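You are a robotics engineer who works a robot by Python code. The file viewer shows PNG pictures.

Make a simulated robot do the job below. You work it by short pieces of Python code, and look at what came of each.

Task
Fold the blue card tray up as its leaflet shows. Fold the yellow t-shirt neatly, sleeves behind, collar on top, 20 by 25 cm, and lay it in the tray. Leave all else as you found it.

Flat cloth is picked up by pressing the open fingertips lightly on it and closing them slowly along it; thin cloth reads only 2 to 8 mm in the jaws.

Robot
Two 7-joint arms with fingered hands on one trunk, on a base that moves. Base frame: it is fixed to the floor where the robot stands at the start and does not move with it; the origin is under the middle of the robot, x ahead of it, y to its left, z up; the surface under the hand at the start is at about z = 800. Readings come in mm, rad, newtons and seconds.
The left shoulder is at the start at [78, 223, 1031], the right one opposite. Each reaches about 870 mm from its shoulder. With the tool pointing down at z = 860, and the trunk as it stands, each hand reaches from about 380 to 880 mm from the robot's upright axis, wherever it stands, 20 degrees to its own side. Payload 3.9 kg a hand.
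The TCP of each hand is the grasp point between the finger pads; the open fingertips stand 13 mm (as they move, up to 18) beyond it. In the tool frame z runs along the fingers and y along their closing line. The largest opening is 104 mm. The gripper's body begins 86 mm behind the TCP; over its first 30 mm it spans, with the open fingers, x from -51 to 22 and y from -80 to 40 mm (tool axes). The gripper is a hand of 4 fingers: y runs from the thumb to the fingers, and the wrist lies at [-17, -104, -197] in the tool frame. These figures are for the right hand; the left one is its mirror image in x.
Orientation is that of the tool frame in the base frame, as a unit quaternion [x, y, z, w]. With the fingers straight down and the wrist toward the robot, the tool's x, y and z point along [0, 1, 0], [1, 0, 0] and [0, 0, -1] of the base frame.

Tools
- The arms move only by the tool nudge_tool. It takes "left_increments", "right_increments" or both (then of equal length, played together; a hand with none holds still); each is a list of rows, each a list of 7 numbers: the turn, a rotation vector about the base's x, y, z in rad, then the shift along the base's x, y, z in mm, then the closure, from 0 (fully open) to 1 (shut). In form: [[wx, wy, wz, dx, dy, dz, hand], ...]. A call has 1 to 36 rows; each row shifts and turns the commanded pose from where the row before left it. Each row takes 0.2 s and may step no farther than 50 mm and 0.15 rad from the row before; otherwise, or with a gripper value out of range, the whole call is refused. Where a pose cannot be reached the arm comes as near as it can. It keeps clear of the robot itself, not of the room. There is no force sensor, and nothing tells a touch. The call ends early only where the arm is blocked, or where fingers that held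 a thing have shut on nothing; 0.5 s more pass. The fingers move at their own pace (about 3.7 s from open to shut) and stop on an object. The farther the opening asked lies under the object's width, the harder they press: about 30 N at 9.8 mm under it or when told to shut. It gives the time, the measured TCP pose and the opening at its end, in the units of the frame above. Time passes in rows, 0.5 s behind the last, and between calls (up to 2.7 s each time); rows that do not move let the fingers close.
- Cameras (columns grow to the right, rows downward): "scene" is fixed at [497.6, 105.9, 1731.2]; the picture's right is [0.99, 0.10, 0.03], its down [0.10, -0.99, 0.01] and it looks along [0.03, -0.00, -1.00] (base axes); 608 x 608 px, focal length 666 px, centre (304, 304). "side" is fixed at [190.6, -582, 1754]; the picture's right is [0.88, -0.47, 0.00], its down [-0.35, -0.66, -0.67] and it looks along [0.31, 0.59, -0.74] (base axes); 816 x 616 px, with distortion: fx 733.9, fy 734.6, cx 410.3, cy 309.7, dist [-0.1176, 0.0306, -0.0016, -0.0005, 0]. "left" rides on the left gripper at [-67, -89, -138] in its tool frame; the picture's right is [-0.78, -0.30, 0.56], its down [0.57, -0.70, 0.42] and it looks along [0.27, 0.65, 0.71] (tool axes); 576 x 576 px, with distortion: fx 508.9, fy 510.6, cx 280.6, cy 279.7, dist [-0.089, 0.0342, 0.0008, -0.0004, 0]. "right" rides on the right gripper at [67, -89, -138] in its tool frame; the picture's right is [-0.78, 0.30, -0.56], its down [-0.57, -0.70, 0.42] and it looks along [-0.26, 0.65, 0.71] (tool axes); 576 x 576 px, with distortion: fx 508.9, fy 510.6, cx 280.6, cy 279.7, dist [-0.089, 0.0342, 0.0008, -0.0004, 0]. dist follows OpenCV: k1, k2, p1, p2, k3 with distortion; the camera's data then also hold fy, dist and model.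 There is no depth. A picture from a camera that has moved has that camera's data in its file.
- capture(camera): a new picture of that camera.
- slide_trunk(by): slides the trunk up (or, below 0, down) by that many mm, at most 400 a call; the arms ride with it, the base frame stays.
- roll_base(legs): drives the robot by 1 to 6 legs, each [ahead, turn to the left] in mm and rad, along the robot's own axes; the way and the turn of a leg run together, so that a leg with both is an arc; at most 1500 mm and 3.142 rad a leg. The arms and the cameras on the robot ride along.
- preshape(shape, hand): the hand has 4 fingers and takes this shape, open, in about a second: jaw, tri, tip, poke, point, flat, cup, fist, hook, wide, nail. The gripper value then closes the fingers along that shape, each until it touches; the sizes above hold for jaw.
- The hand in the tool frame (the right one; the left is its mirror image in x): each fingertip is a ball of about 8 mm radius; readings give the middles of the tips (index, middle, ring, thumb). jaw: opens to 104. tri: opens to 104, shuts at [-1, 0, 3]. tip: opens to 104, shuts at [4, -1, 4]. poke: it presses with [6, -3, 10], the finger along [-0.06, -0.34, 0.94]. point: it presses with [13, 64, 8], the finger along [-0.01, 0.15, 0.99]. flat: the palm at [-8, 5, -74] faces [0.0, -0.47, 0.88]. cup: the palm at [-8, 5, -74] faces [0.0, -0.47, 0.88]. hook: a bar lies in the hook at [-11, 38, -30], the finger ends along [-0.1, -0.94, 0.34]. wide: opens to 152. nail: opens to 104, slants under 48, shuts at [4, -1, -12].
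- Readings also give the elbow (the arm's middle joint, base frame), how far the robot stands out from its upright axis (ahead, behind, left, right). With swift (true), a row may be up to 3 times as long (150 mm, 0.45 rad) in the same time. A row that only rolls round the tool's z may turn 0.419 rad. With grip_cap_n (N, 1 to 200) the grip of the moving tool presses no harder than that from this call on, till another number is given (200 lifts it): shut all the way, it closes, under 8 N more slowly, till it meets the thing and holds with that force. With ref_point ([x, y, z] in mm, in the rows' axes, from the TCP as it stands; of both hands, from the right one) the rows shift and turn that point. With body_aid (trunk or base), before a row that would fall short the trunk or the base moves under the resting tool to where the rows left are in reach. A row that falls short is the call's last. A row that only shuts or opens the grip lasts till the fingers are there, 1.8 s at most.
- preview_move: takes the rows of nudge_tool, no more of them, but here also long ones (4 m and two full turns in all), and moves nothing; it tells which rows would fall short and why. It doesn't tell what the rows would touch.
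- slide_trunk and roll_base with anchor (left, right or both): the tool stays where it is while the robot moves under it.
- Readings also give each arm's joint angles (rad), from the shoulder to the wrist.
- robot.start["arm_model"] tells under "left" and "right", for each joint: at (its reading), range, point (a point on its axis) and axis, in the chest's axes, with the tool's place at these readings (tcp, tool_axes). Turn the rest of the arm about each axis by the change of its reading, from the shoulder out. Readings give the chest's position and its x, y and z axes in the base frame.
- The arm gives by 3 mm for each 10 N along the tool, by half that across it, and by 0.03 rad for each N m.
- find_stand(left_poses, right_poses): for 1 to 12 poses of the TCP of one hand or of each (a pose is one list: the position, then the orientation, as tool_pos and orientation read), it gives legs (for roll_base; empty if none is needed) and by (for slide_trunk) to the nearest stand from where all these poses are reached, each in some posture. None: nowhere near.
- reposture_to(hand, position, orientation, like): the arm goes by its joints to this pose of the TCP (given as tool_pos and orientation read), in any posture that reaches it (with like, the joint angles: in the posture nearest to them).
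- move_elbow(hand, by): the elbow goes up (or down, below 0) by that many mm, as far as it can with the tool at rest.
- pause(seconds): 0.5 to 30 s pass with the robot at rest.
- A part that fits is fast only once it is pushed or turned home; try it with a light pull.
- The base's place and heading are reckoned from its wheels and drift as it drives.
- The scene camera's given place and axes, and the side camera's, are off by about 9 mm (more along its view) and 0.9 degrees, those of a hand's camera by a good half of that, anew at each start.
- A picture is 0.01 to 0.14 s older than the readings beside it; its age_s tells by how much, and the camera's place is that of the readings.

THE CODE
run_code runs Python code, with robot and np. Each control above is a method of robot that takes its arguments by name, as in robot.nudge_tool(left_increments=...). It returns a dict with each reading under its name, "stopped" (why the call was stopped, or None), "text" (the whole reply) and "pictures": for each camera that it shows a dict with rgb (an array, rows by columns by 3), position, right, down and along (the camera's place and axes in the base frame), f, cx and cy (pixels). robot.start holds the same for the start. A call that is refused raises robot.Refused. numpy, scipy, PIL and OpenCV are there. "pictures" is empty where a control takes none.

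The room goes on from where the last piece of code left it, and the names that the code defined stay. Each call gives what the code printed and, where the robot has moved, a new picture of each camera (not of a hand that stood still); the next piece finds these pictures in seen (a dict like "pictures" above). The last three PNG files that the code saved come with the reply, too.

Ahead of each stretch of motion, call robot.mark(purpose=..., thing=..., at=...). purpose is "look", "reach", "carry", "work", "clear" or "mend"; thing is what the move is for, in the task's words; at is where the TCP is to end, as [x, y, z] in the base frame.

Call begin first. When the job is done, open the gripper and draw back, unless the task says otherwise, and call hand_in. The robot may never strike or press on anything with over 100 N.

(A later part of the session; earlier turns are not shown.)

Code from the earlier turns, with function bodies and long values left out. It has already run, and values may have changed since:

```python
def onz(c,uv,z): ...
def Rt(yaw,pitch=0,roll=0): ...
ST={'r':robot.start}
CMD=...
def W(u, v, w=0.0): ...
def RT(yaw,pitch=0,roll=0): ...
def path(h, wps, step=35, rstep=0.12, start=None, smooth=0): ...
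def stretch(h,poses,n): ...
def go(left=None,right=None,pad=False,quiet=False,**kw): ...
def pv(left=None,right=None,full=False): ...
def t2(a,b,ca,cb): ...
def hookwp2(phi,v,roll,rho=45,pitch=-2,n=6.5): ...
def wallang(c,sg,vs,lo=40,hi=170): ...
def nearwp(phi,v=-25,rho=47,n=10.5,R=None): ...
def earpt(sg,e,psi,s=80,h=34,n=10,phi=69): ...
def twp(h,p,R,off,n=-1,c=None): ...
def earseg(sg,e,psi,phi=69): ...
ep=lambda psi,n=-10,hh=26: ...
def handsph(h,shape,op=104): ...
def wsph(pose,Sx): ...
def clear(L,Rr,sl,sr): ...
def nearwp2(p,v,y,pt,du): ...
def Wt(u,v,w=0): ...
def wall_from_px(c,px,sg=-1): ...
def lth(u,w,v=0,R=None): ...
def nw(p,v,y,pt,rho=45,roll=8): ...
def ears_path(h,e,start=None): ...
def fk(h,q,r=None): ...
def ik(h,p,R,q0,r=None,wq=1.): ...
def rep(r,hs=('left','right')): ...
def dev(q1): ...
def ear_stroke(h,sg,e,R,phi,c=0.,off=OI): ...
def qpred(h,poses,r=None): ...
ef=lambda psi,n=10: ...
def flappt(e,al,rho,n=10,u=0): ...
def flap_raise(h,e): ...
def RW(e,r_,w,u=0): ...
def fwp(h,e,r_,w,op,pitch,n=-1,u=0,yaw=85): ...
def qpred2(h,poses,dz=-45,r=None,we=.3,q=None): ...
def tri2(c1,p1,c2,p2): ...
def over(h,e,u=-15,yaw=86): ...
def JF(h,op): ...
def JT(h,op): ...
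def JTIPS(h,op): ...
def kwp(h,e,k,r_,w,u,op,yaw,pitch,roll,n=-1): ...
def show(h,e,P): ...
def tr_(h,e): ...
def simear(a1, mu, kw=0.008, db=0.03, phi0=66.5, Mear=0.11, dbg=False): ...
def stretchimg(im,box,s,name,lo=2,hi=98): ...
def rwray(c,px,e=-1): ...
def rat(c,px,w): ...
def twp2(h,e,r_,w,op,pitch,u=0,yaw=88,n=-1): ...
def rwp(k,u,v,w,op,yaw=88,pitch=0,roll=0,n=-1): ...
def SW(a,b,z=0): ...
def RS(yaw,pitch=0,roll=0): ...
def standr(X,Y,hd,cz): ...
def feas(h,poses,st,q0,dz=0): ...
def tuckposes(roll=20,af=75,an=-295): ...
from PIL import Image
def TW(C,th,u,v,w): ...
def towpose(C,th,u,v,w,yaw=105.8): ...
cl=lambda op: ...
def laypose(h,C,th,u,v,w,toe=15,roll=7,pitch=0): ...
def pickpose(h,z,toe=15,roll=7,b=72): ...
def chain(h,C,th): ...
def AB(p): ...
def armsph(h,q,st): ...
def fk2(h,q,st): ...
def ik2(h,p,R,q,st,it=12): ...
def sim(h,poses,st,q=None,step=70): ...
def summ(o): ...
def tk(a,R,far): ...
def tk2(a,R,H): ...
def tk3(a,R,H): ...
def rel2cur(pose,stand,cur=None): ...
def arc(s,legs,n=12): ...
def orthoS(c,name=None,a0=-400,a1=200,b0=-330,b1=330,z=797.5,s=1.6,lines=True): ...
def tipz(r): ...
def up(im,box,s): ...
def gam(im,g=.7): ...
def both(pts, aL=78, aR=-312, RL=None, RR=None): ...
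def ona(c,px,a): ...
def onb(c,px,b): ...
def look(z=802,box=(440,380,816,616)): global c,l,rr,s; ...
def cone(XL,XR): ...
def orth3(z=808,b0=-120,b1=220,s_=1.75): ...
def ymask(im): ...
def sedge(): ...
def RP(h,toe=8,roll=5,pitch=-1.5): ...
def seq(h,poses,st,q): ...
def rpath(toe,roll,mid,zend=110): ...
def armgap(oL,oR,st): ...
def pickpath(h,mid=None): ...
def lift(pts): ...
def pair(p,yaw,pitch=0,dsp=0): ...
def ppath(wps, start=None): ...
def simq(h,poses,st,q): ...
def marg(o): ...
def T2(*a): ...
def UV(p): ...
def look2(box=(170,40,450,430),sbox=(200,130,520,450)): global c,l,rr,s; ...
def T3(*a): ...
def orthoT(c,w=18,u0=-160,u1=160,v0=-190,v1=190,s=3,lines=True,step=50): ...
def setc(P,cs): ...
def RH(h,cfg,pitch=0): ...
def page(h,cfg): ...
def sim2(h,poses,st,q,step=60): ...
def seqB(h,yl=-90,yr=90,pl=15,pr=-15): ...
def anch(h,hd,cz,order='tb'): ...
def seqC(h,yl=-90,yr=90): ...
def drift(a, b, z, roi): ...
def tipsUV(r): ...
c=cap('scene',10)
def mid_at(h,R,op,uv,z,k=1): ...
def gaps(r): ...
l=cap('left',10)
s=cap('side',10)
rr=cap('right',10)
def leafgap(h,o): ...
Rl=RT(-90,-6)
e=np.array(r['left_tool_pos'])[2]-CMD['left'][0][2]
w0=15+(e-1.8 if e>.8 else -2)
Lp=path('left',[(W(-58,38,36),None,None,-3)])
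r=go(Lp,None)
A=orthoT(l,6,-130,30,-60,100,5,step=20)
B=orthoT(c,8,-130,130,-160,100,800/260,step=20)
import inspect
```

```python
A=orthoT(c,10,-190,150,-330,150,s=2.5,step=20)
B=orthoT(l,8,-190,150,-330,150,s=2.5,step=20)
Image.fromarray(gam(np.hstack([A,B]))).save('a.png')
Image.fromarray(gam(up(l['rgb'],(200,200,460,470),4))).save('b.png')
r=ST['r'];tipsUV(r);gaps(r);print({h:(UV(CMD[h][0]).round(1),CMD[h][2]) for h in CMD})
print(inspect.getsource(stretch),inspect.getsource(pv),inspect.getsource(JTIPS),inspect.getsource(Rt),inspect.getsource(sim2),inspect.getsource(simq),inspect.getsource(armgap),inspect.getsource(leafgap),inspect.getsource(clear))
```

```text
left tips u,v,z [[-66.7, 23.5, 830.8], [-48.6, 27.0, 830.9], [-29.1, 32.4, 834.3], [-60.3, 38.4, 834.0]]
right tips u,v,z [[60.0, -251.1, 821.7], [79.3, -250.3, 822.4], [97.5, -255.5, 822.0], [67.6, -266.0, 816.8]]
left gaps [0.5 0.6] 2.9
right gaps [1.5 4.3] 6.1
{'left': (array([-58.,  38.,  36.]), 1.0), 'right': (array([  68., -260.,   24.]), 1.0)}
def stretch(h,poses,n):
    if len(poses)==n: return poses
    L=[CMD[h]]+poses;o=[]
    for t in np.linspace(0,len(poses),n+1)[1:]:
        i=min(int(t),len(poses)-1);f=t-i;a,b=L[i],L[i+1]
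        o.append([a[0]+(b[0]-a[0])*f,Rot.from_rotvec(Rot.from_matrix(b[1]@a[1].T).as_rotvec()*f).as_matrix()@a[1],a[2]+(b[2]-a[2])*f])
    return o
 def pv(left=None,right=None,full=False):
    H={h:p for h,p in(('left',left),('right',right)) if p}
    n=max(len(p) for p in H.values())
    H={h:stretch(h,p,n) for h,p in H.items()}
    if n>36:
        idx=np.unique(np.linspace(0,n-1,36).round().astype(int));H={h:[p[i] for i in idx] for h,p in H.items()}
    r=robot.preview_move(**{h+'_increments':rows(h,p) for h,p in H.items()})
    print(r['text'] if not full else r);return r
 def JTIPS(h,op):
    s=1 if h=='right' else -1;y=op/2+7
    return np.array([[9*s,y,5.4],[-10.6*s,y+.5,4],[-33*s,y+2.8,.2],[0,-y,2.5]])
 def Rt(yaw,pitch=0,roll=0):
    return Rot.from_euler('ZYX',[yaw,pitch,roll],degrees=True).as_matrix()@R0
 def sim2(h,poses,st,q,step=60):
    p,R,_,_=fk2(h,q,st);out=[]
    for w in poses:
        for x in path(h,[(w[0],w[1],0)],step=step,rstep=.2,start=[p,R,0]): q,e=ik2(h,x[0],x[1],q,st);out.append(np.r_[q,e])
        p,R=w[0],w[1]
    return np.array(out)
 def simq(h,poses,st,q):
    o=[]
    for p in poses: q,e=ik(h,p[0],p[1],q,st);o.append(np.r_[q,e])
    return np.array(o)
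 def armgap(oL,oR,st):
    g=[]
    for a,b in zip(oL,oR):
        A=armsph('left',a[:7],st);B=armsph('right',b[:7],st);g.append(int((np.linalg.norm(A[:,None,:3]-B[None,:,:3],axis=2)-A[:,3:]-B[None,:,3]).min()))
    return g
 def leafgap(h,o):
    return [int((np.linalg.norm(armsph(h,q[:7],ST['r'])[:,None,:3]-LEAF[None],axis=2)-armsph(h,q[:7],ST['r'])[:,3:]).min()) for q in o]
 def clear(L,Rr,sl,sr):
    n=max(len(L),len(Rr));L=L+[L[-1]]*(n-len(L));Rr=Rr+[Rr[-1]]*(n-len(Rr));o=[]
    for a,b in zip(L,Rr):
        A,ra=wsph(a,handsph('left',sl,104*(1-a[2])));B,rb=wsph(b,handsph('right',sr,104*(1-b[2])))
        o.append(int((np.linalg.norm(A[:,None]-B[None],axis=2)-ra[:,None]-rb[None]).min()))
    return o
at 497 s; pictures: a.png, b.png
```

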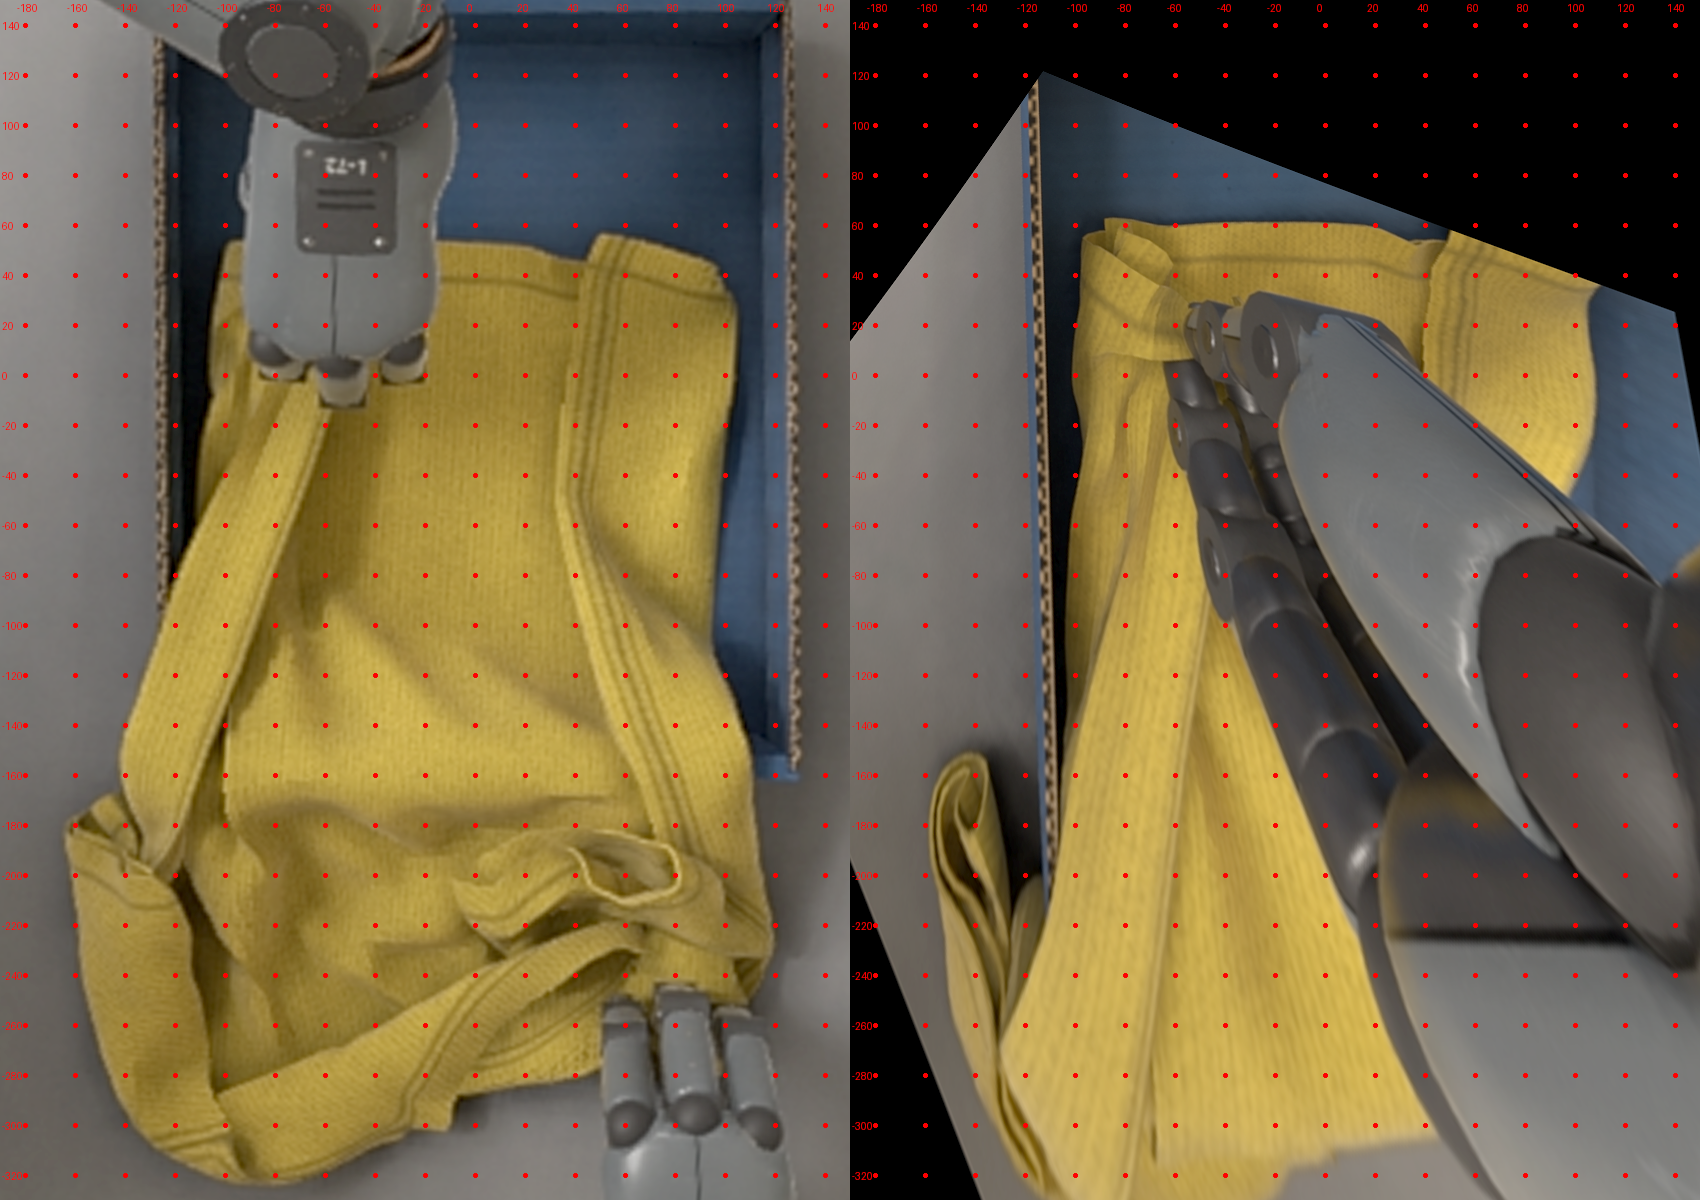

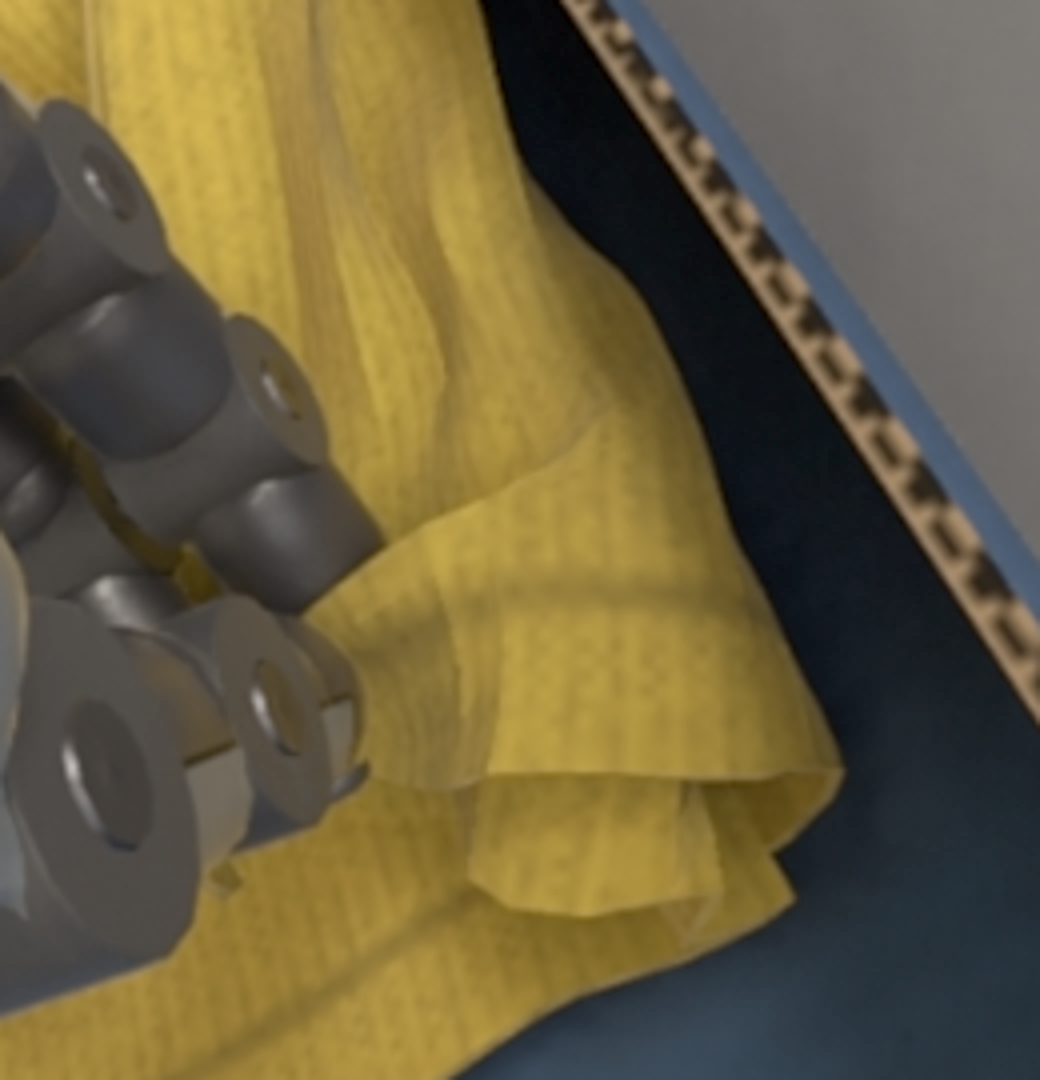

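```python
R=RT(-90,-4)
L=path('left',[(W(-40,43,32),R,1,12),(W(-27,46,21),R,1,9)])
robot.mark(purpose='mend',thing='yellow t-shirt: left flap at the hem',at=W(-27,46,21).round().tolist())
r=go(left=L);tipsUV(r);gaps(r)
look2((170,140,450,530),(260,200,580,560))
A=orthoT(c,10,-190,150,-330,150,s=2.5,step=20)
B=orthoT(l,8,-190,150,-330,150,s=2.5,step=20)
Image.fromarray(gam(np.hstack([A,B]))).save('c.png')
```

```text
left [491.7, 166.9, 818.8] err [-0.9 -1.6  0.4] [ 0.002 -0.001  0.   ] open 2.9 q [1.24, 0.95, -1.46, 1.45, 2.31, -1.08, -1.51] elbow [175.0, 289.9, 1158.0]
t 498.5 stopped None chest [72.9, -205.0, 1172.7] []
left tips u,v,z [[-35.5, 30.7, 815.5], [-17.4, 34.2, 815.6], [2.3, 40.4, 817.9], [-29.1, 45.6, 818.7]]
right tips u,v,z [[59.8, -251.3, 821.7], [79.1, -250.5, 822.4], [97.4, -255.7, 822.0], [67.5, -266.2, 816.8]]
left gaps [0.5 0.6] 2.9
right gaps [1.5 4.3] 6.1
at 499 s; pictures: scene, left, side, a.png, b.png, c.png
```

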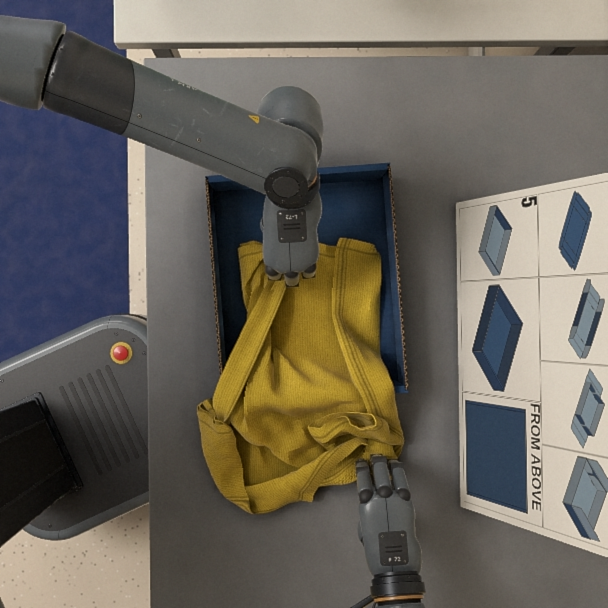

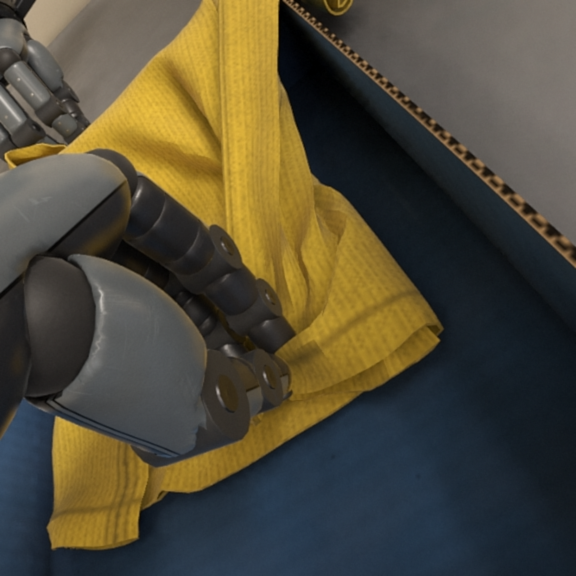

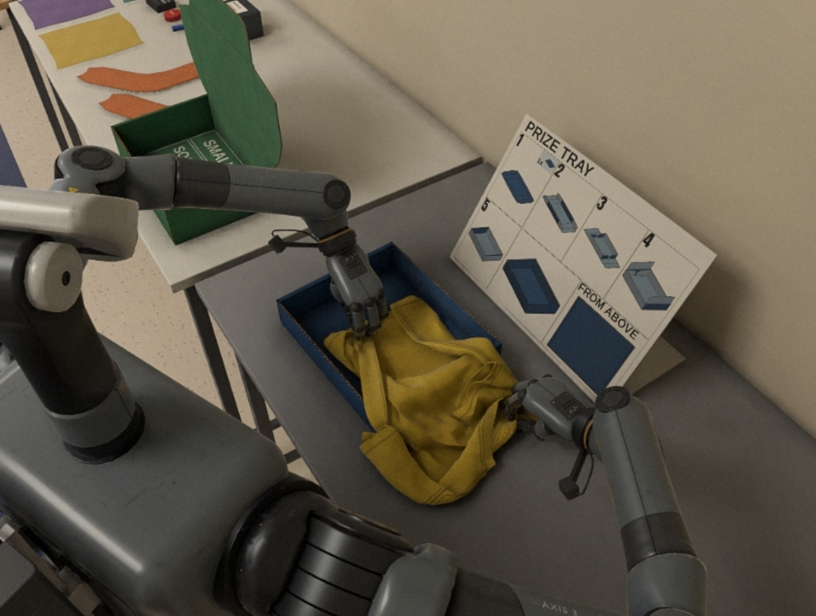

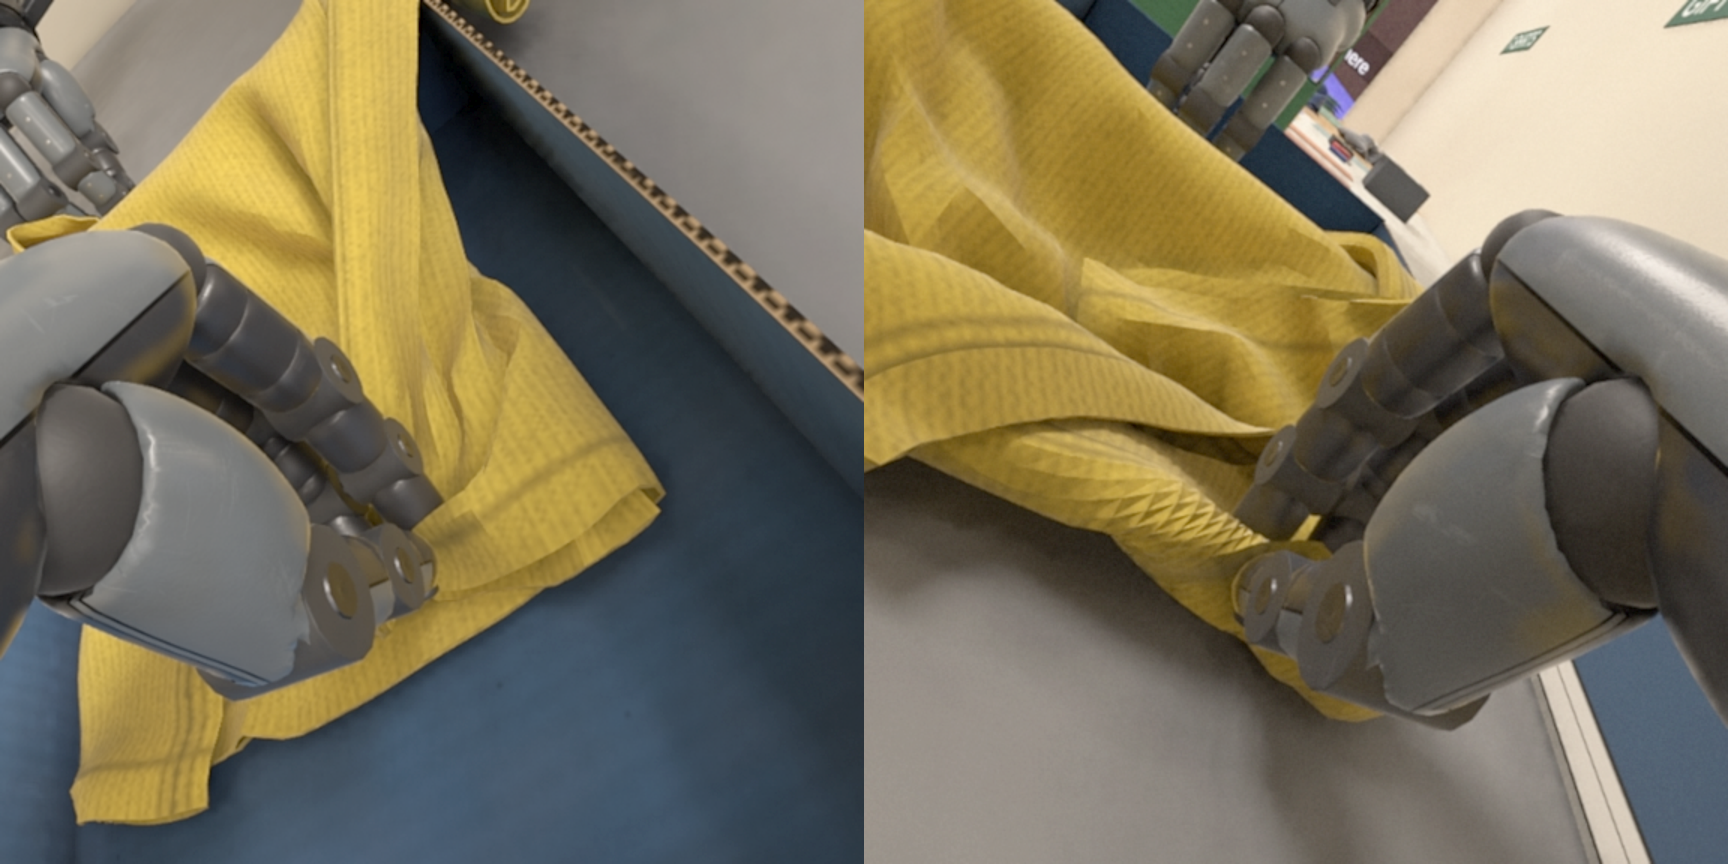

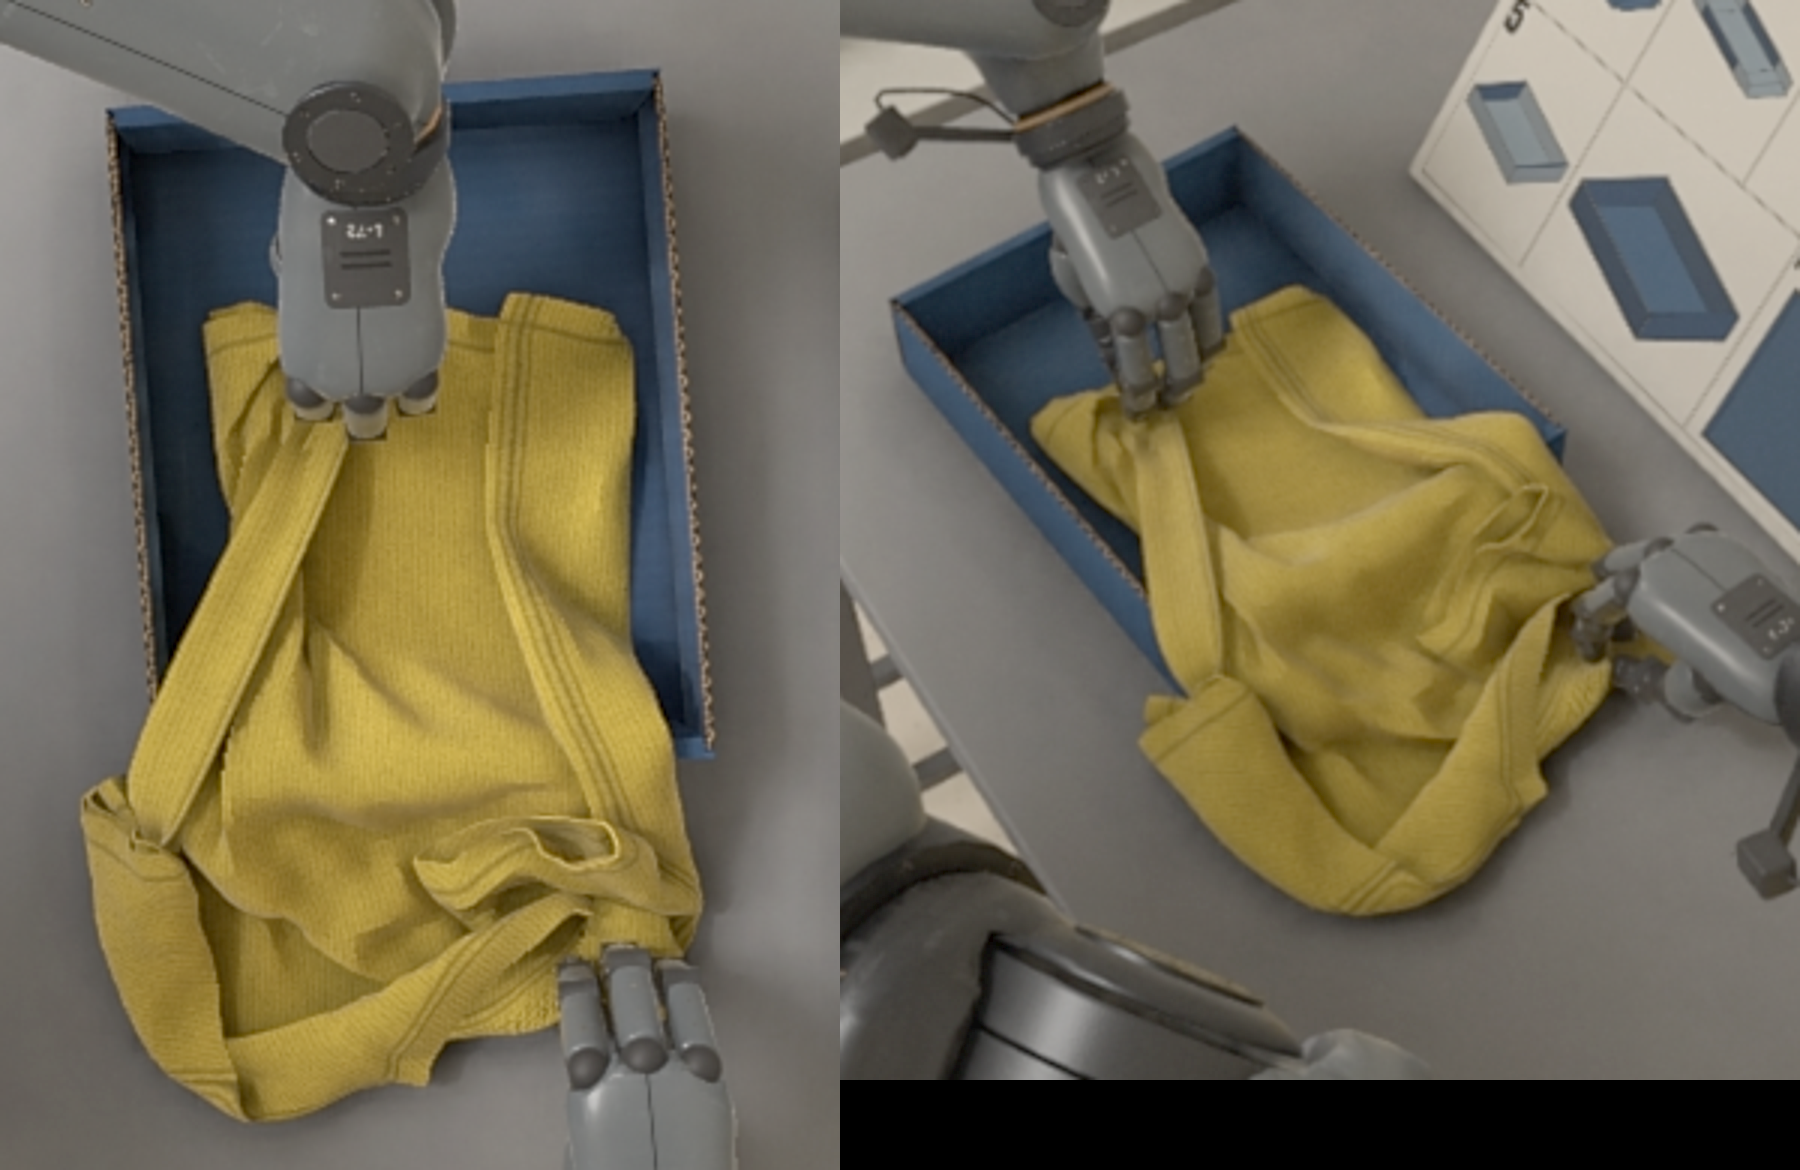

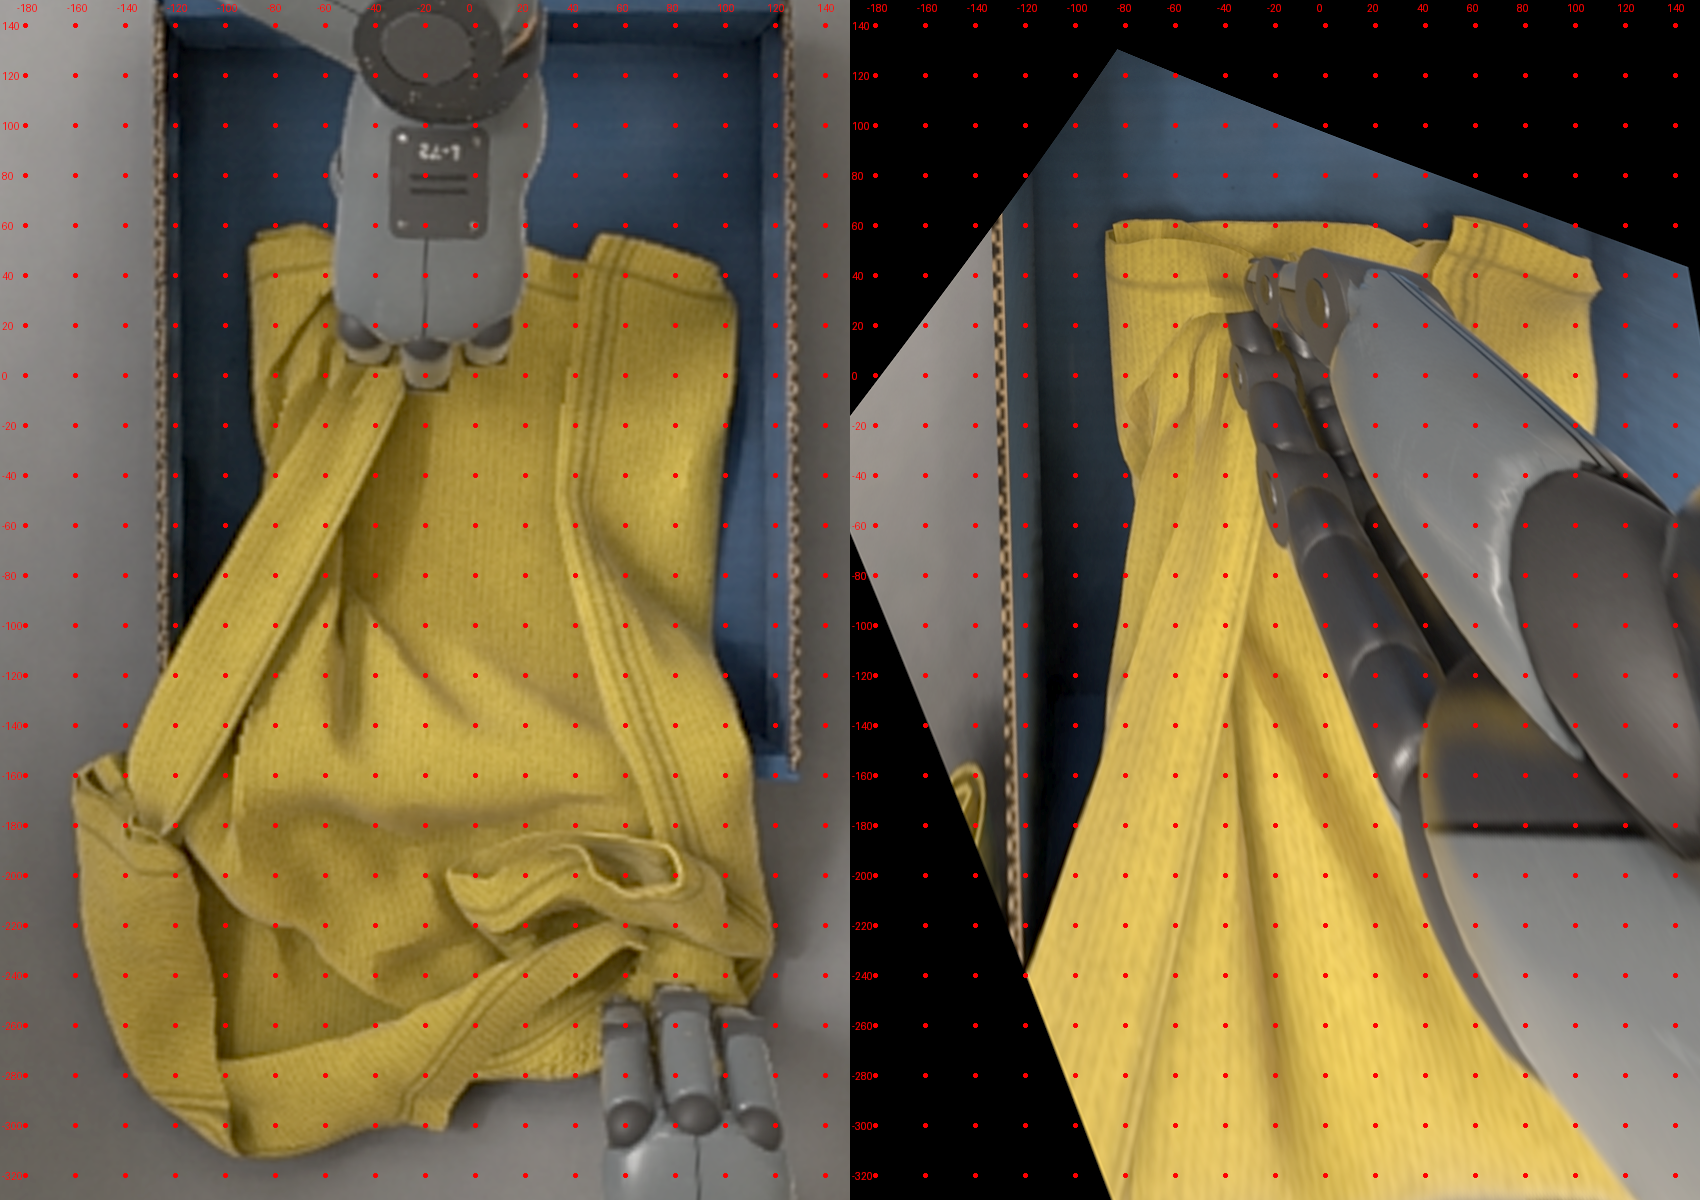

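```python
Image.fromarray(gam(up(s['rgb'],(350,340,550,520),7),.6)).save('a.png')
Image.fromarray(gam(up(c['rgb'],(185,380,425,530),7))).save('b.png')
Image.fromarray(gam(up(rr['rgb'],(0,100,400,500),3))).save('c.png')
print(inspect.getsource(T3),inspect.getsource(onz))
```

```text
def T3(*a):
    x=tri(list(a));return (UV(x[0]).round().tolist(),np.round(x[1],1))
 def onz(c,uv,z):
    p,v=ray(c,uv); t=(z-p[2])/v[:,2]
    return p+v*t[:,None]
at 499 s; pictures: a.png, b.png, c.png
```

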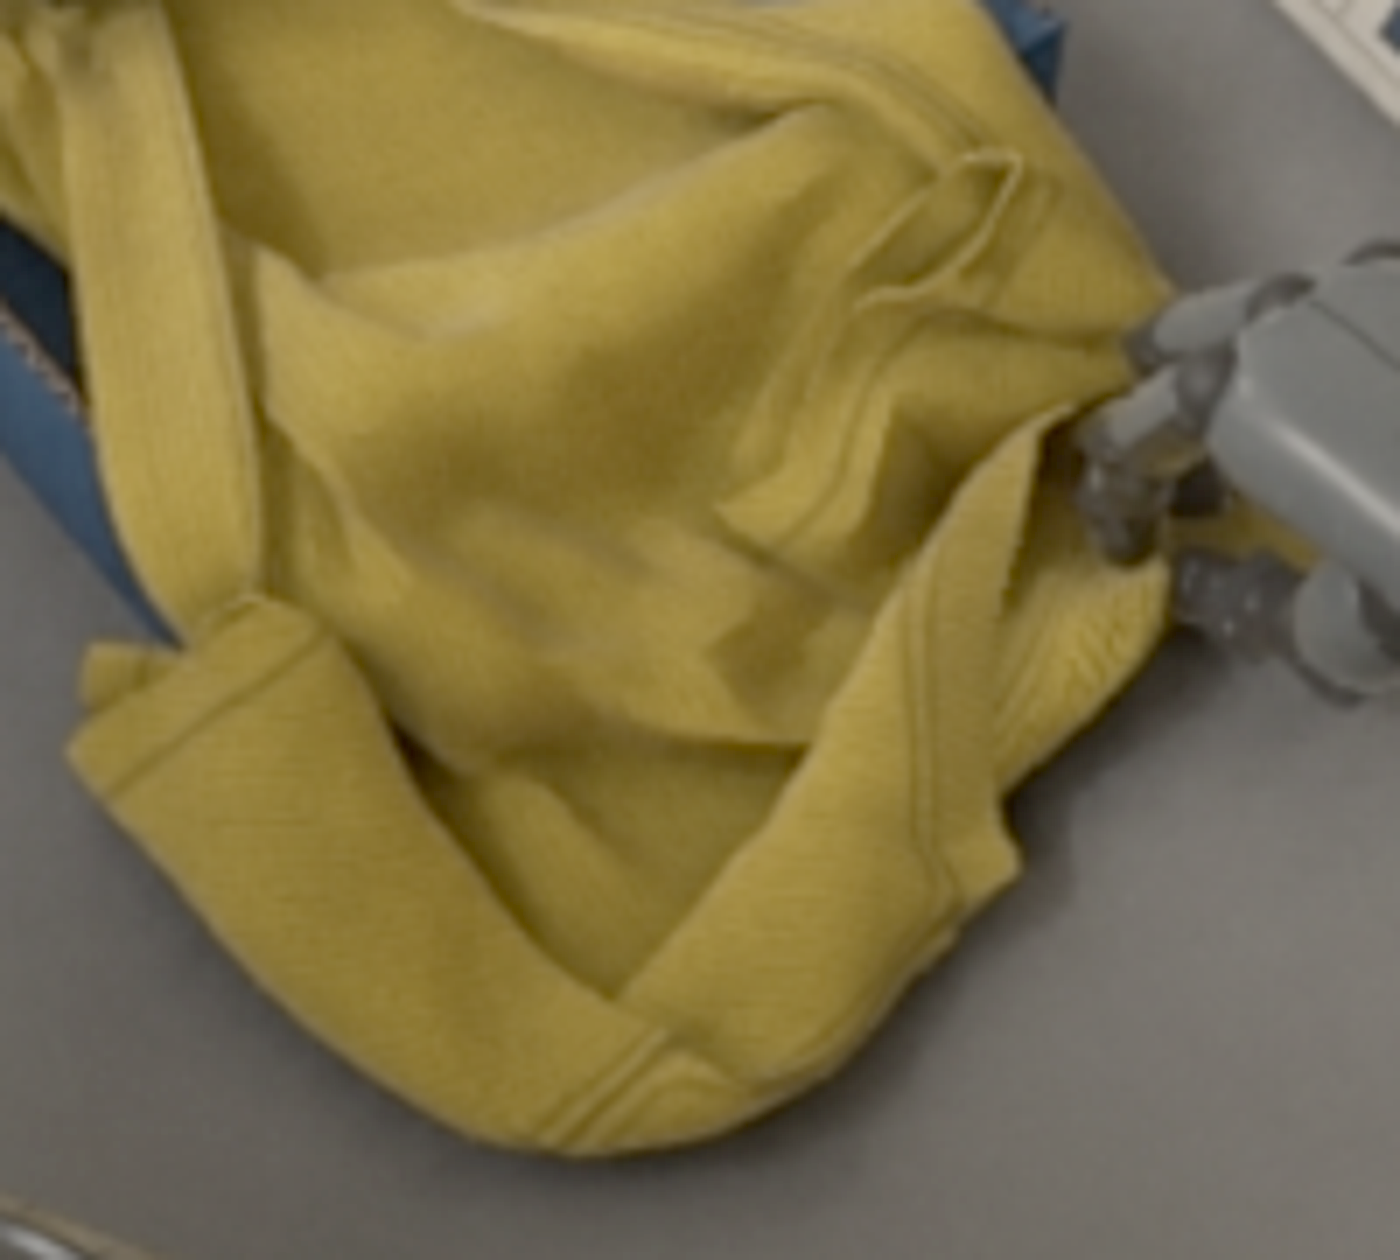

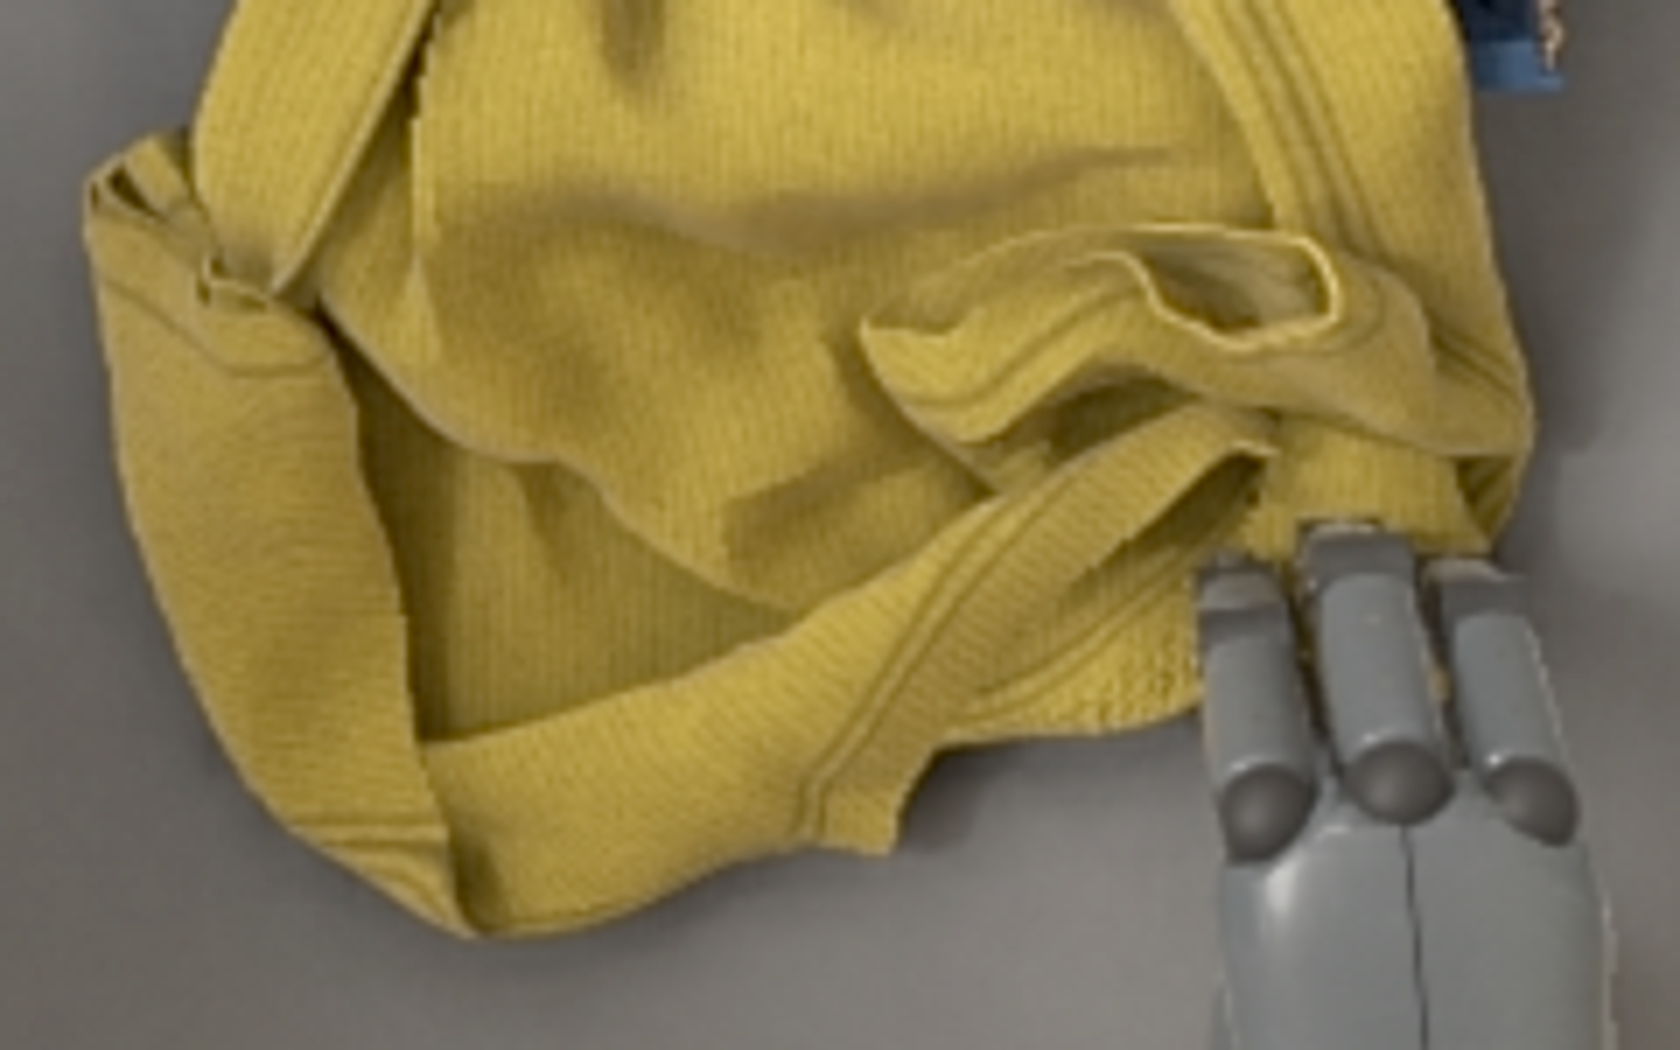

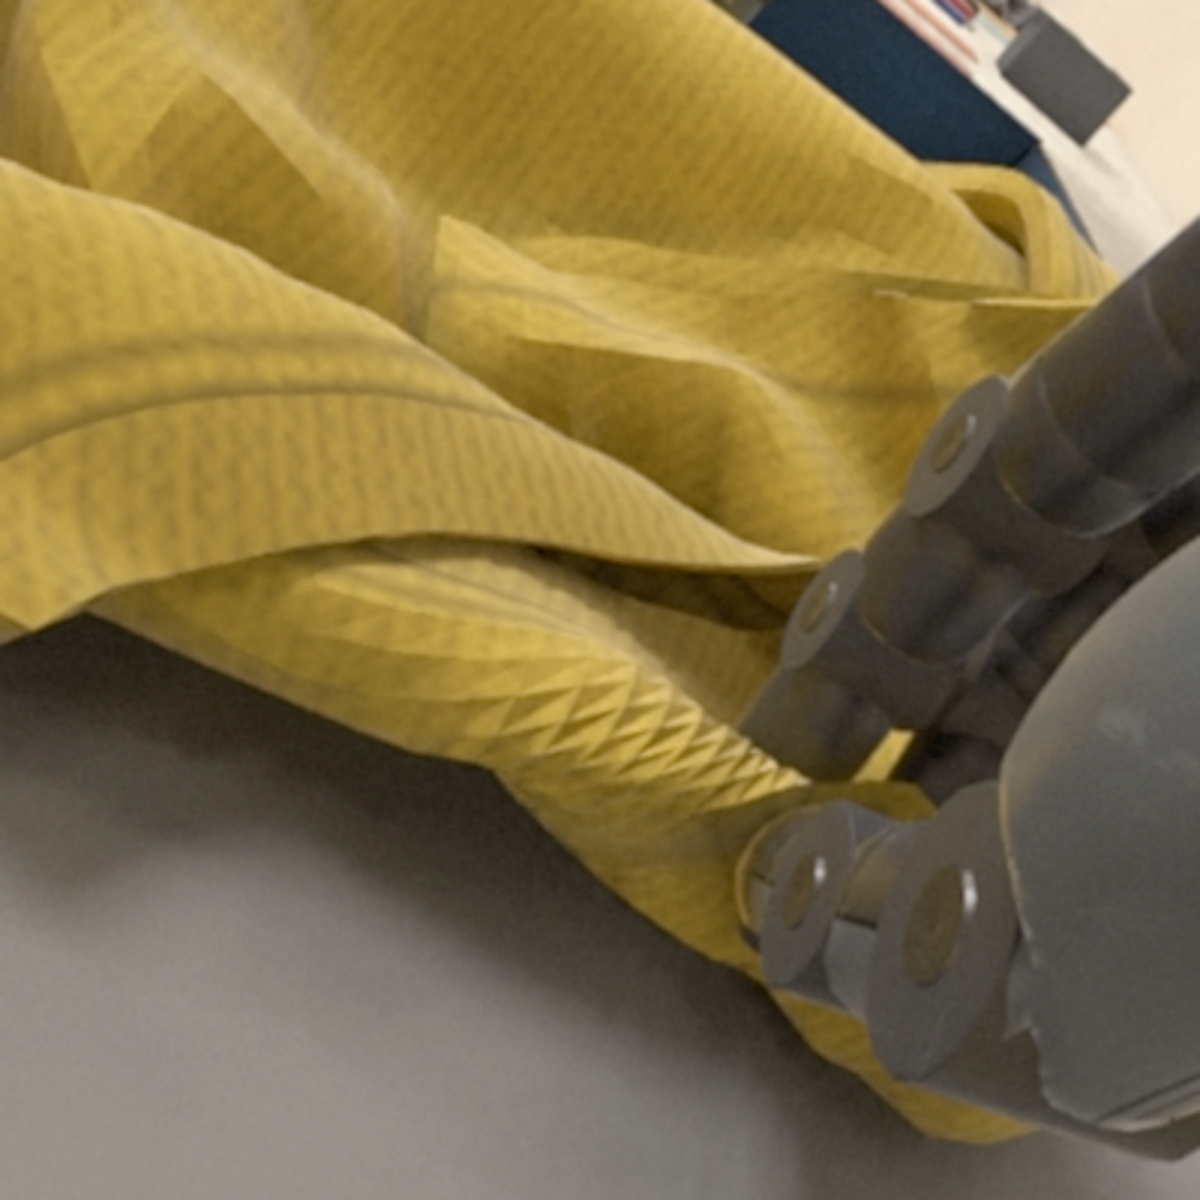

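```python
S=lambda x,y:(s,(350+x/7,340+y/7));Cc=lambda x,y:(c,(185+x/7,380+y/7));Rr_=lambda x,y:(rr,(x/3,100+y/3))
print('L collar tip',T3(Cc(890,852),S(1022,868)),T3(Cc(890,852),Rr_(30,630)))
print('R collar tip',T3(Cc(1275,452),S(1075,408)),T3(Cc(1275,452),Rr_(825,563)))
print('band/shoulder',T3(Cc(815,838),S(955,905)))
print('armhole top',T3(Cc(447,830),S(668,1035)))
print('armhole fold',T3(Cc(290,825),S(540,1140)))
print('ridge/sleeve cross',T3(Cc(420,745),S(615,1000)))
print('R cuff corner',T3(Cc(862,320),S(718,508)),T3(Cc(862,320),Rr_(440,215)))
print('R cuff lower',T3(Cc(1335,290),S(1018,160)))
print('L cuff top corner',T3(Cc(278,292),S(262,595)))
print('L cuff outer',T3(Cc(88,190),S(68,748)))
print('ridge mid',T3(Cc(1040,480),S(912,565)))
```

```text
L collar tip ([-12.0, -301.0, 17.0], array([0.3, 0.3])) ([-11.0, -299.0, 23.0], array([1., 1.]))
R collar tip ([67.0, -225.0, 32.0], array([0.2, 0.2])) ([61.0, -223.0, 35.0], array([5.2, 5.2]))
band/shoulder ([-27.0, -298.0, 13.0], array([0.2, 0.2]))
armhole top ([-97.0, -289.0, 22.0], array([0.2, 0.2]))
armhole fold ([-129.0, -288.0, 11.0], array([0.2, 0.2]))
ridge/sleeve cross ([-100.0, -274.0, 18.0], array([1.4, 1.4]))
R cuff corner ([-10.0, -196.0, 26.0], array([0.3, 0.3])) ([-10.0, -194.0, 31.0], array([0.6, 0.6]))
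R cuff lower ([76.0, -188.0, 75.0], array([1.2, 1.2]))
L cuff top corner ([-117.0, -176.0, 65.0], array([0.6, 0.6]))
L cuff outer ([-157.0, -160.0, 23.0], array([0., 0.]))
ridge mid ([20.0, -229.0, 17.0], array([1.9, 1.9]))
at 499 s; pictures: none, as the robot has not moved
```

```python
P=path('right',[(W(68,-269,26),RT(90,-24),cl(24),-4),(W(62,-282,48),RT(95,-22),cl(36),-3),(W(45,-292,78),RT(105,-20),cl(44),-3)])
o=simq('right',P,ST['r'],np.array(ST['r']['right_joints'])) if 'right_joints' in ST['r'] else None
print([k for k in ST['r'] if k.startswith('right')])
if o is not None: print(o.round(2)[[0,3,-1]]);print(leafgap('right',o))
for yaw in (105,120,135):
    o2=sim2('right',[(W(15,-250,25),RT(yaw,-20)),(W(2,-365,25),RT(90,-10))],ST['r'],o[-1,:7]) if o is not None else None
    if o2 is not None: print(yaw,o2.round(2),leafgap('right',o2))
```

```text
['right_tool_pos', 'right_orientation', 'right_opening', 'right_shape', 'right_fingertips', 'right_joint angles', 'right_elbow']
at 499 s; pictures: none, as the robot has not moved
```

```python
Q=lambda h:np.array(ST['r'][h+'_joint angles'])
o=simq('right',P,ST['r'],Q('right'))
print(o.round(2)[[0,3,-1]]);print(leafgap('right',o))
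for yaw in (105,120,135):
    o2=sim2('right',[(W(15,-250,25),RT(yaw,-20)),(W(2,-365,25),RT(90,-10))],ST['r'],o[-1,:7])
    print(yaw,o2.round(2),leafgap('right',o2))
print([j['range'] for j in robot.start['arm_model']['right']['joints']] if 'joints' in robot.start['arm_model']['right'] else robot.start['arm_model']['right'].keys())
```

```text
[[ 0.47  1.27 -0.78  1.79  2.36 -0.65 -1.33  0.  ]
 [ 0.48  1.3  -0.79  1.8   2.34 -0.65 -1.31  0.  ]
 [ 0.56  1.39 -0.74  1.84  2.38 -0.94 -1.34  0.  ]]
[94, 94, 94, 94, 100, 106, 112, 124, 135, 144]
105 [[ 0.56  1.33 -0.8   1.86  2.31 -0.87 -1.32  0.01]
 [ 0.56  1.27 -0.85  1.88  2.24 -0.8  -1.3   0.01]
 [ 0.47  1.48 -0.84  2.02  2.25 -0.67 -1.24  0.06]
 [ 0.38  1.68 -0.83  2.12  2.29 -0.55 -1.2   0.04]] [148, 149, 153, 150]
120 [[ 0.6   1.27 -0.79  1.78  2.31 -1.02 -1.4   0.01]
 [ 0.64  1.15 -0.85  1.71  2.26 -1.1  -1.46  0.01]
 [ 0.54  1.33 -0.83  1.87  2.26 -0.92 -1.37  0.04]
 [ 0.44  1.5  -0.81  2.01  2.27 -0.74 -1.28  0.03]
 [ 0.36  1.67 -0.81  2.12  2.28 -0.56 -1.2   0.02]] [140, 113, 155, 155, 150]
135 [[ 0.62  1.26 -0.78  1.74  2.33 -1.1  -1.42  0.  ]
 [ 0.67  1.14 -0.82  1.64  2.28 -1.24 -1.51  0.  ]
 [ 0.73  1.02 -0.87  1.54  2.24 -1.37 -1.6   0.01]
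 [ 0.65  1.16 -0.85  1.68  2.25 -1.22 -1.51  0.01]
 [ 0.57  1.29 -0.82  1.81  2.25 -1.06 -1.43  0.01]
 [ 0.49  1.42 -0.81  1.92  2.26 -0.9  -1.36  0.01]
 [ 0.41  1.55 -0.8   2.02  2.27 -0.73 -1.28  0.01]
 [ 0.35  1.67 -0.8   2.12  2.28 -0.56 -1.2   0.02]] [137, 106, 78, 110, 146, 161, 155, 150]
dict_keys(['at', 'range', 'point', 'axis', 'slides', 'tcp', 'tool_axes'])
at 499 s; pictures: none, as the robot has not moved
```

```python
robot.mark(purpose='mend',thing='yellow t-shirt: shoulders to be laid flat',at=W(45,-292,78).round().tolist())
r=go(right=P);tipsUV(r)
look2((170,240,450,560),(320,300,600,560))
Image.fromarray(gam(orthoT(c,20,-190,150,-380,-100,s=4,step=20))).save('c.png')
```

```text
right [608.0, -157.5, 873.5] err [ 0.1 -0.3 -1.9] [-0.003  0.004 -0.001] open 42.5 q [0.57, 1.39, -0.76, 1.83, 2.39, -0.94, -1.34] elbow [465.7, -552.2, 1137.0]
t 501.7 stopped None chest [73.2, -204.9, 1170.3] []
left tips u,v,z [[-35.4, 30.7, 815.4], [-17.3, 34.2, 815.5], [2.4, 40.4, 817.8], [-29.0, 45.6, 818.6]]
right tips u,v,z [[29.0, -266.8, 879.7], [48.2, -260.4, 879.7], [68.8, -257.2, 883.0], [51.5, -319.4, 860.3]]
at 502 s; pictures: scene, right, side, a.png, b.png, c.png
```

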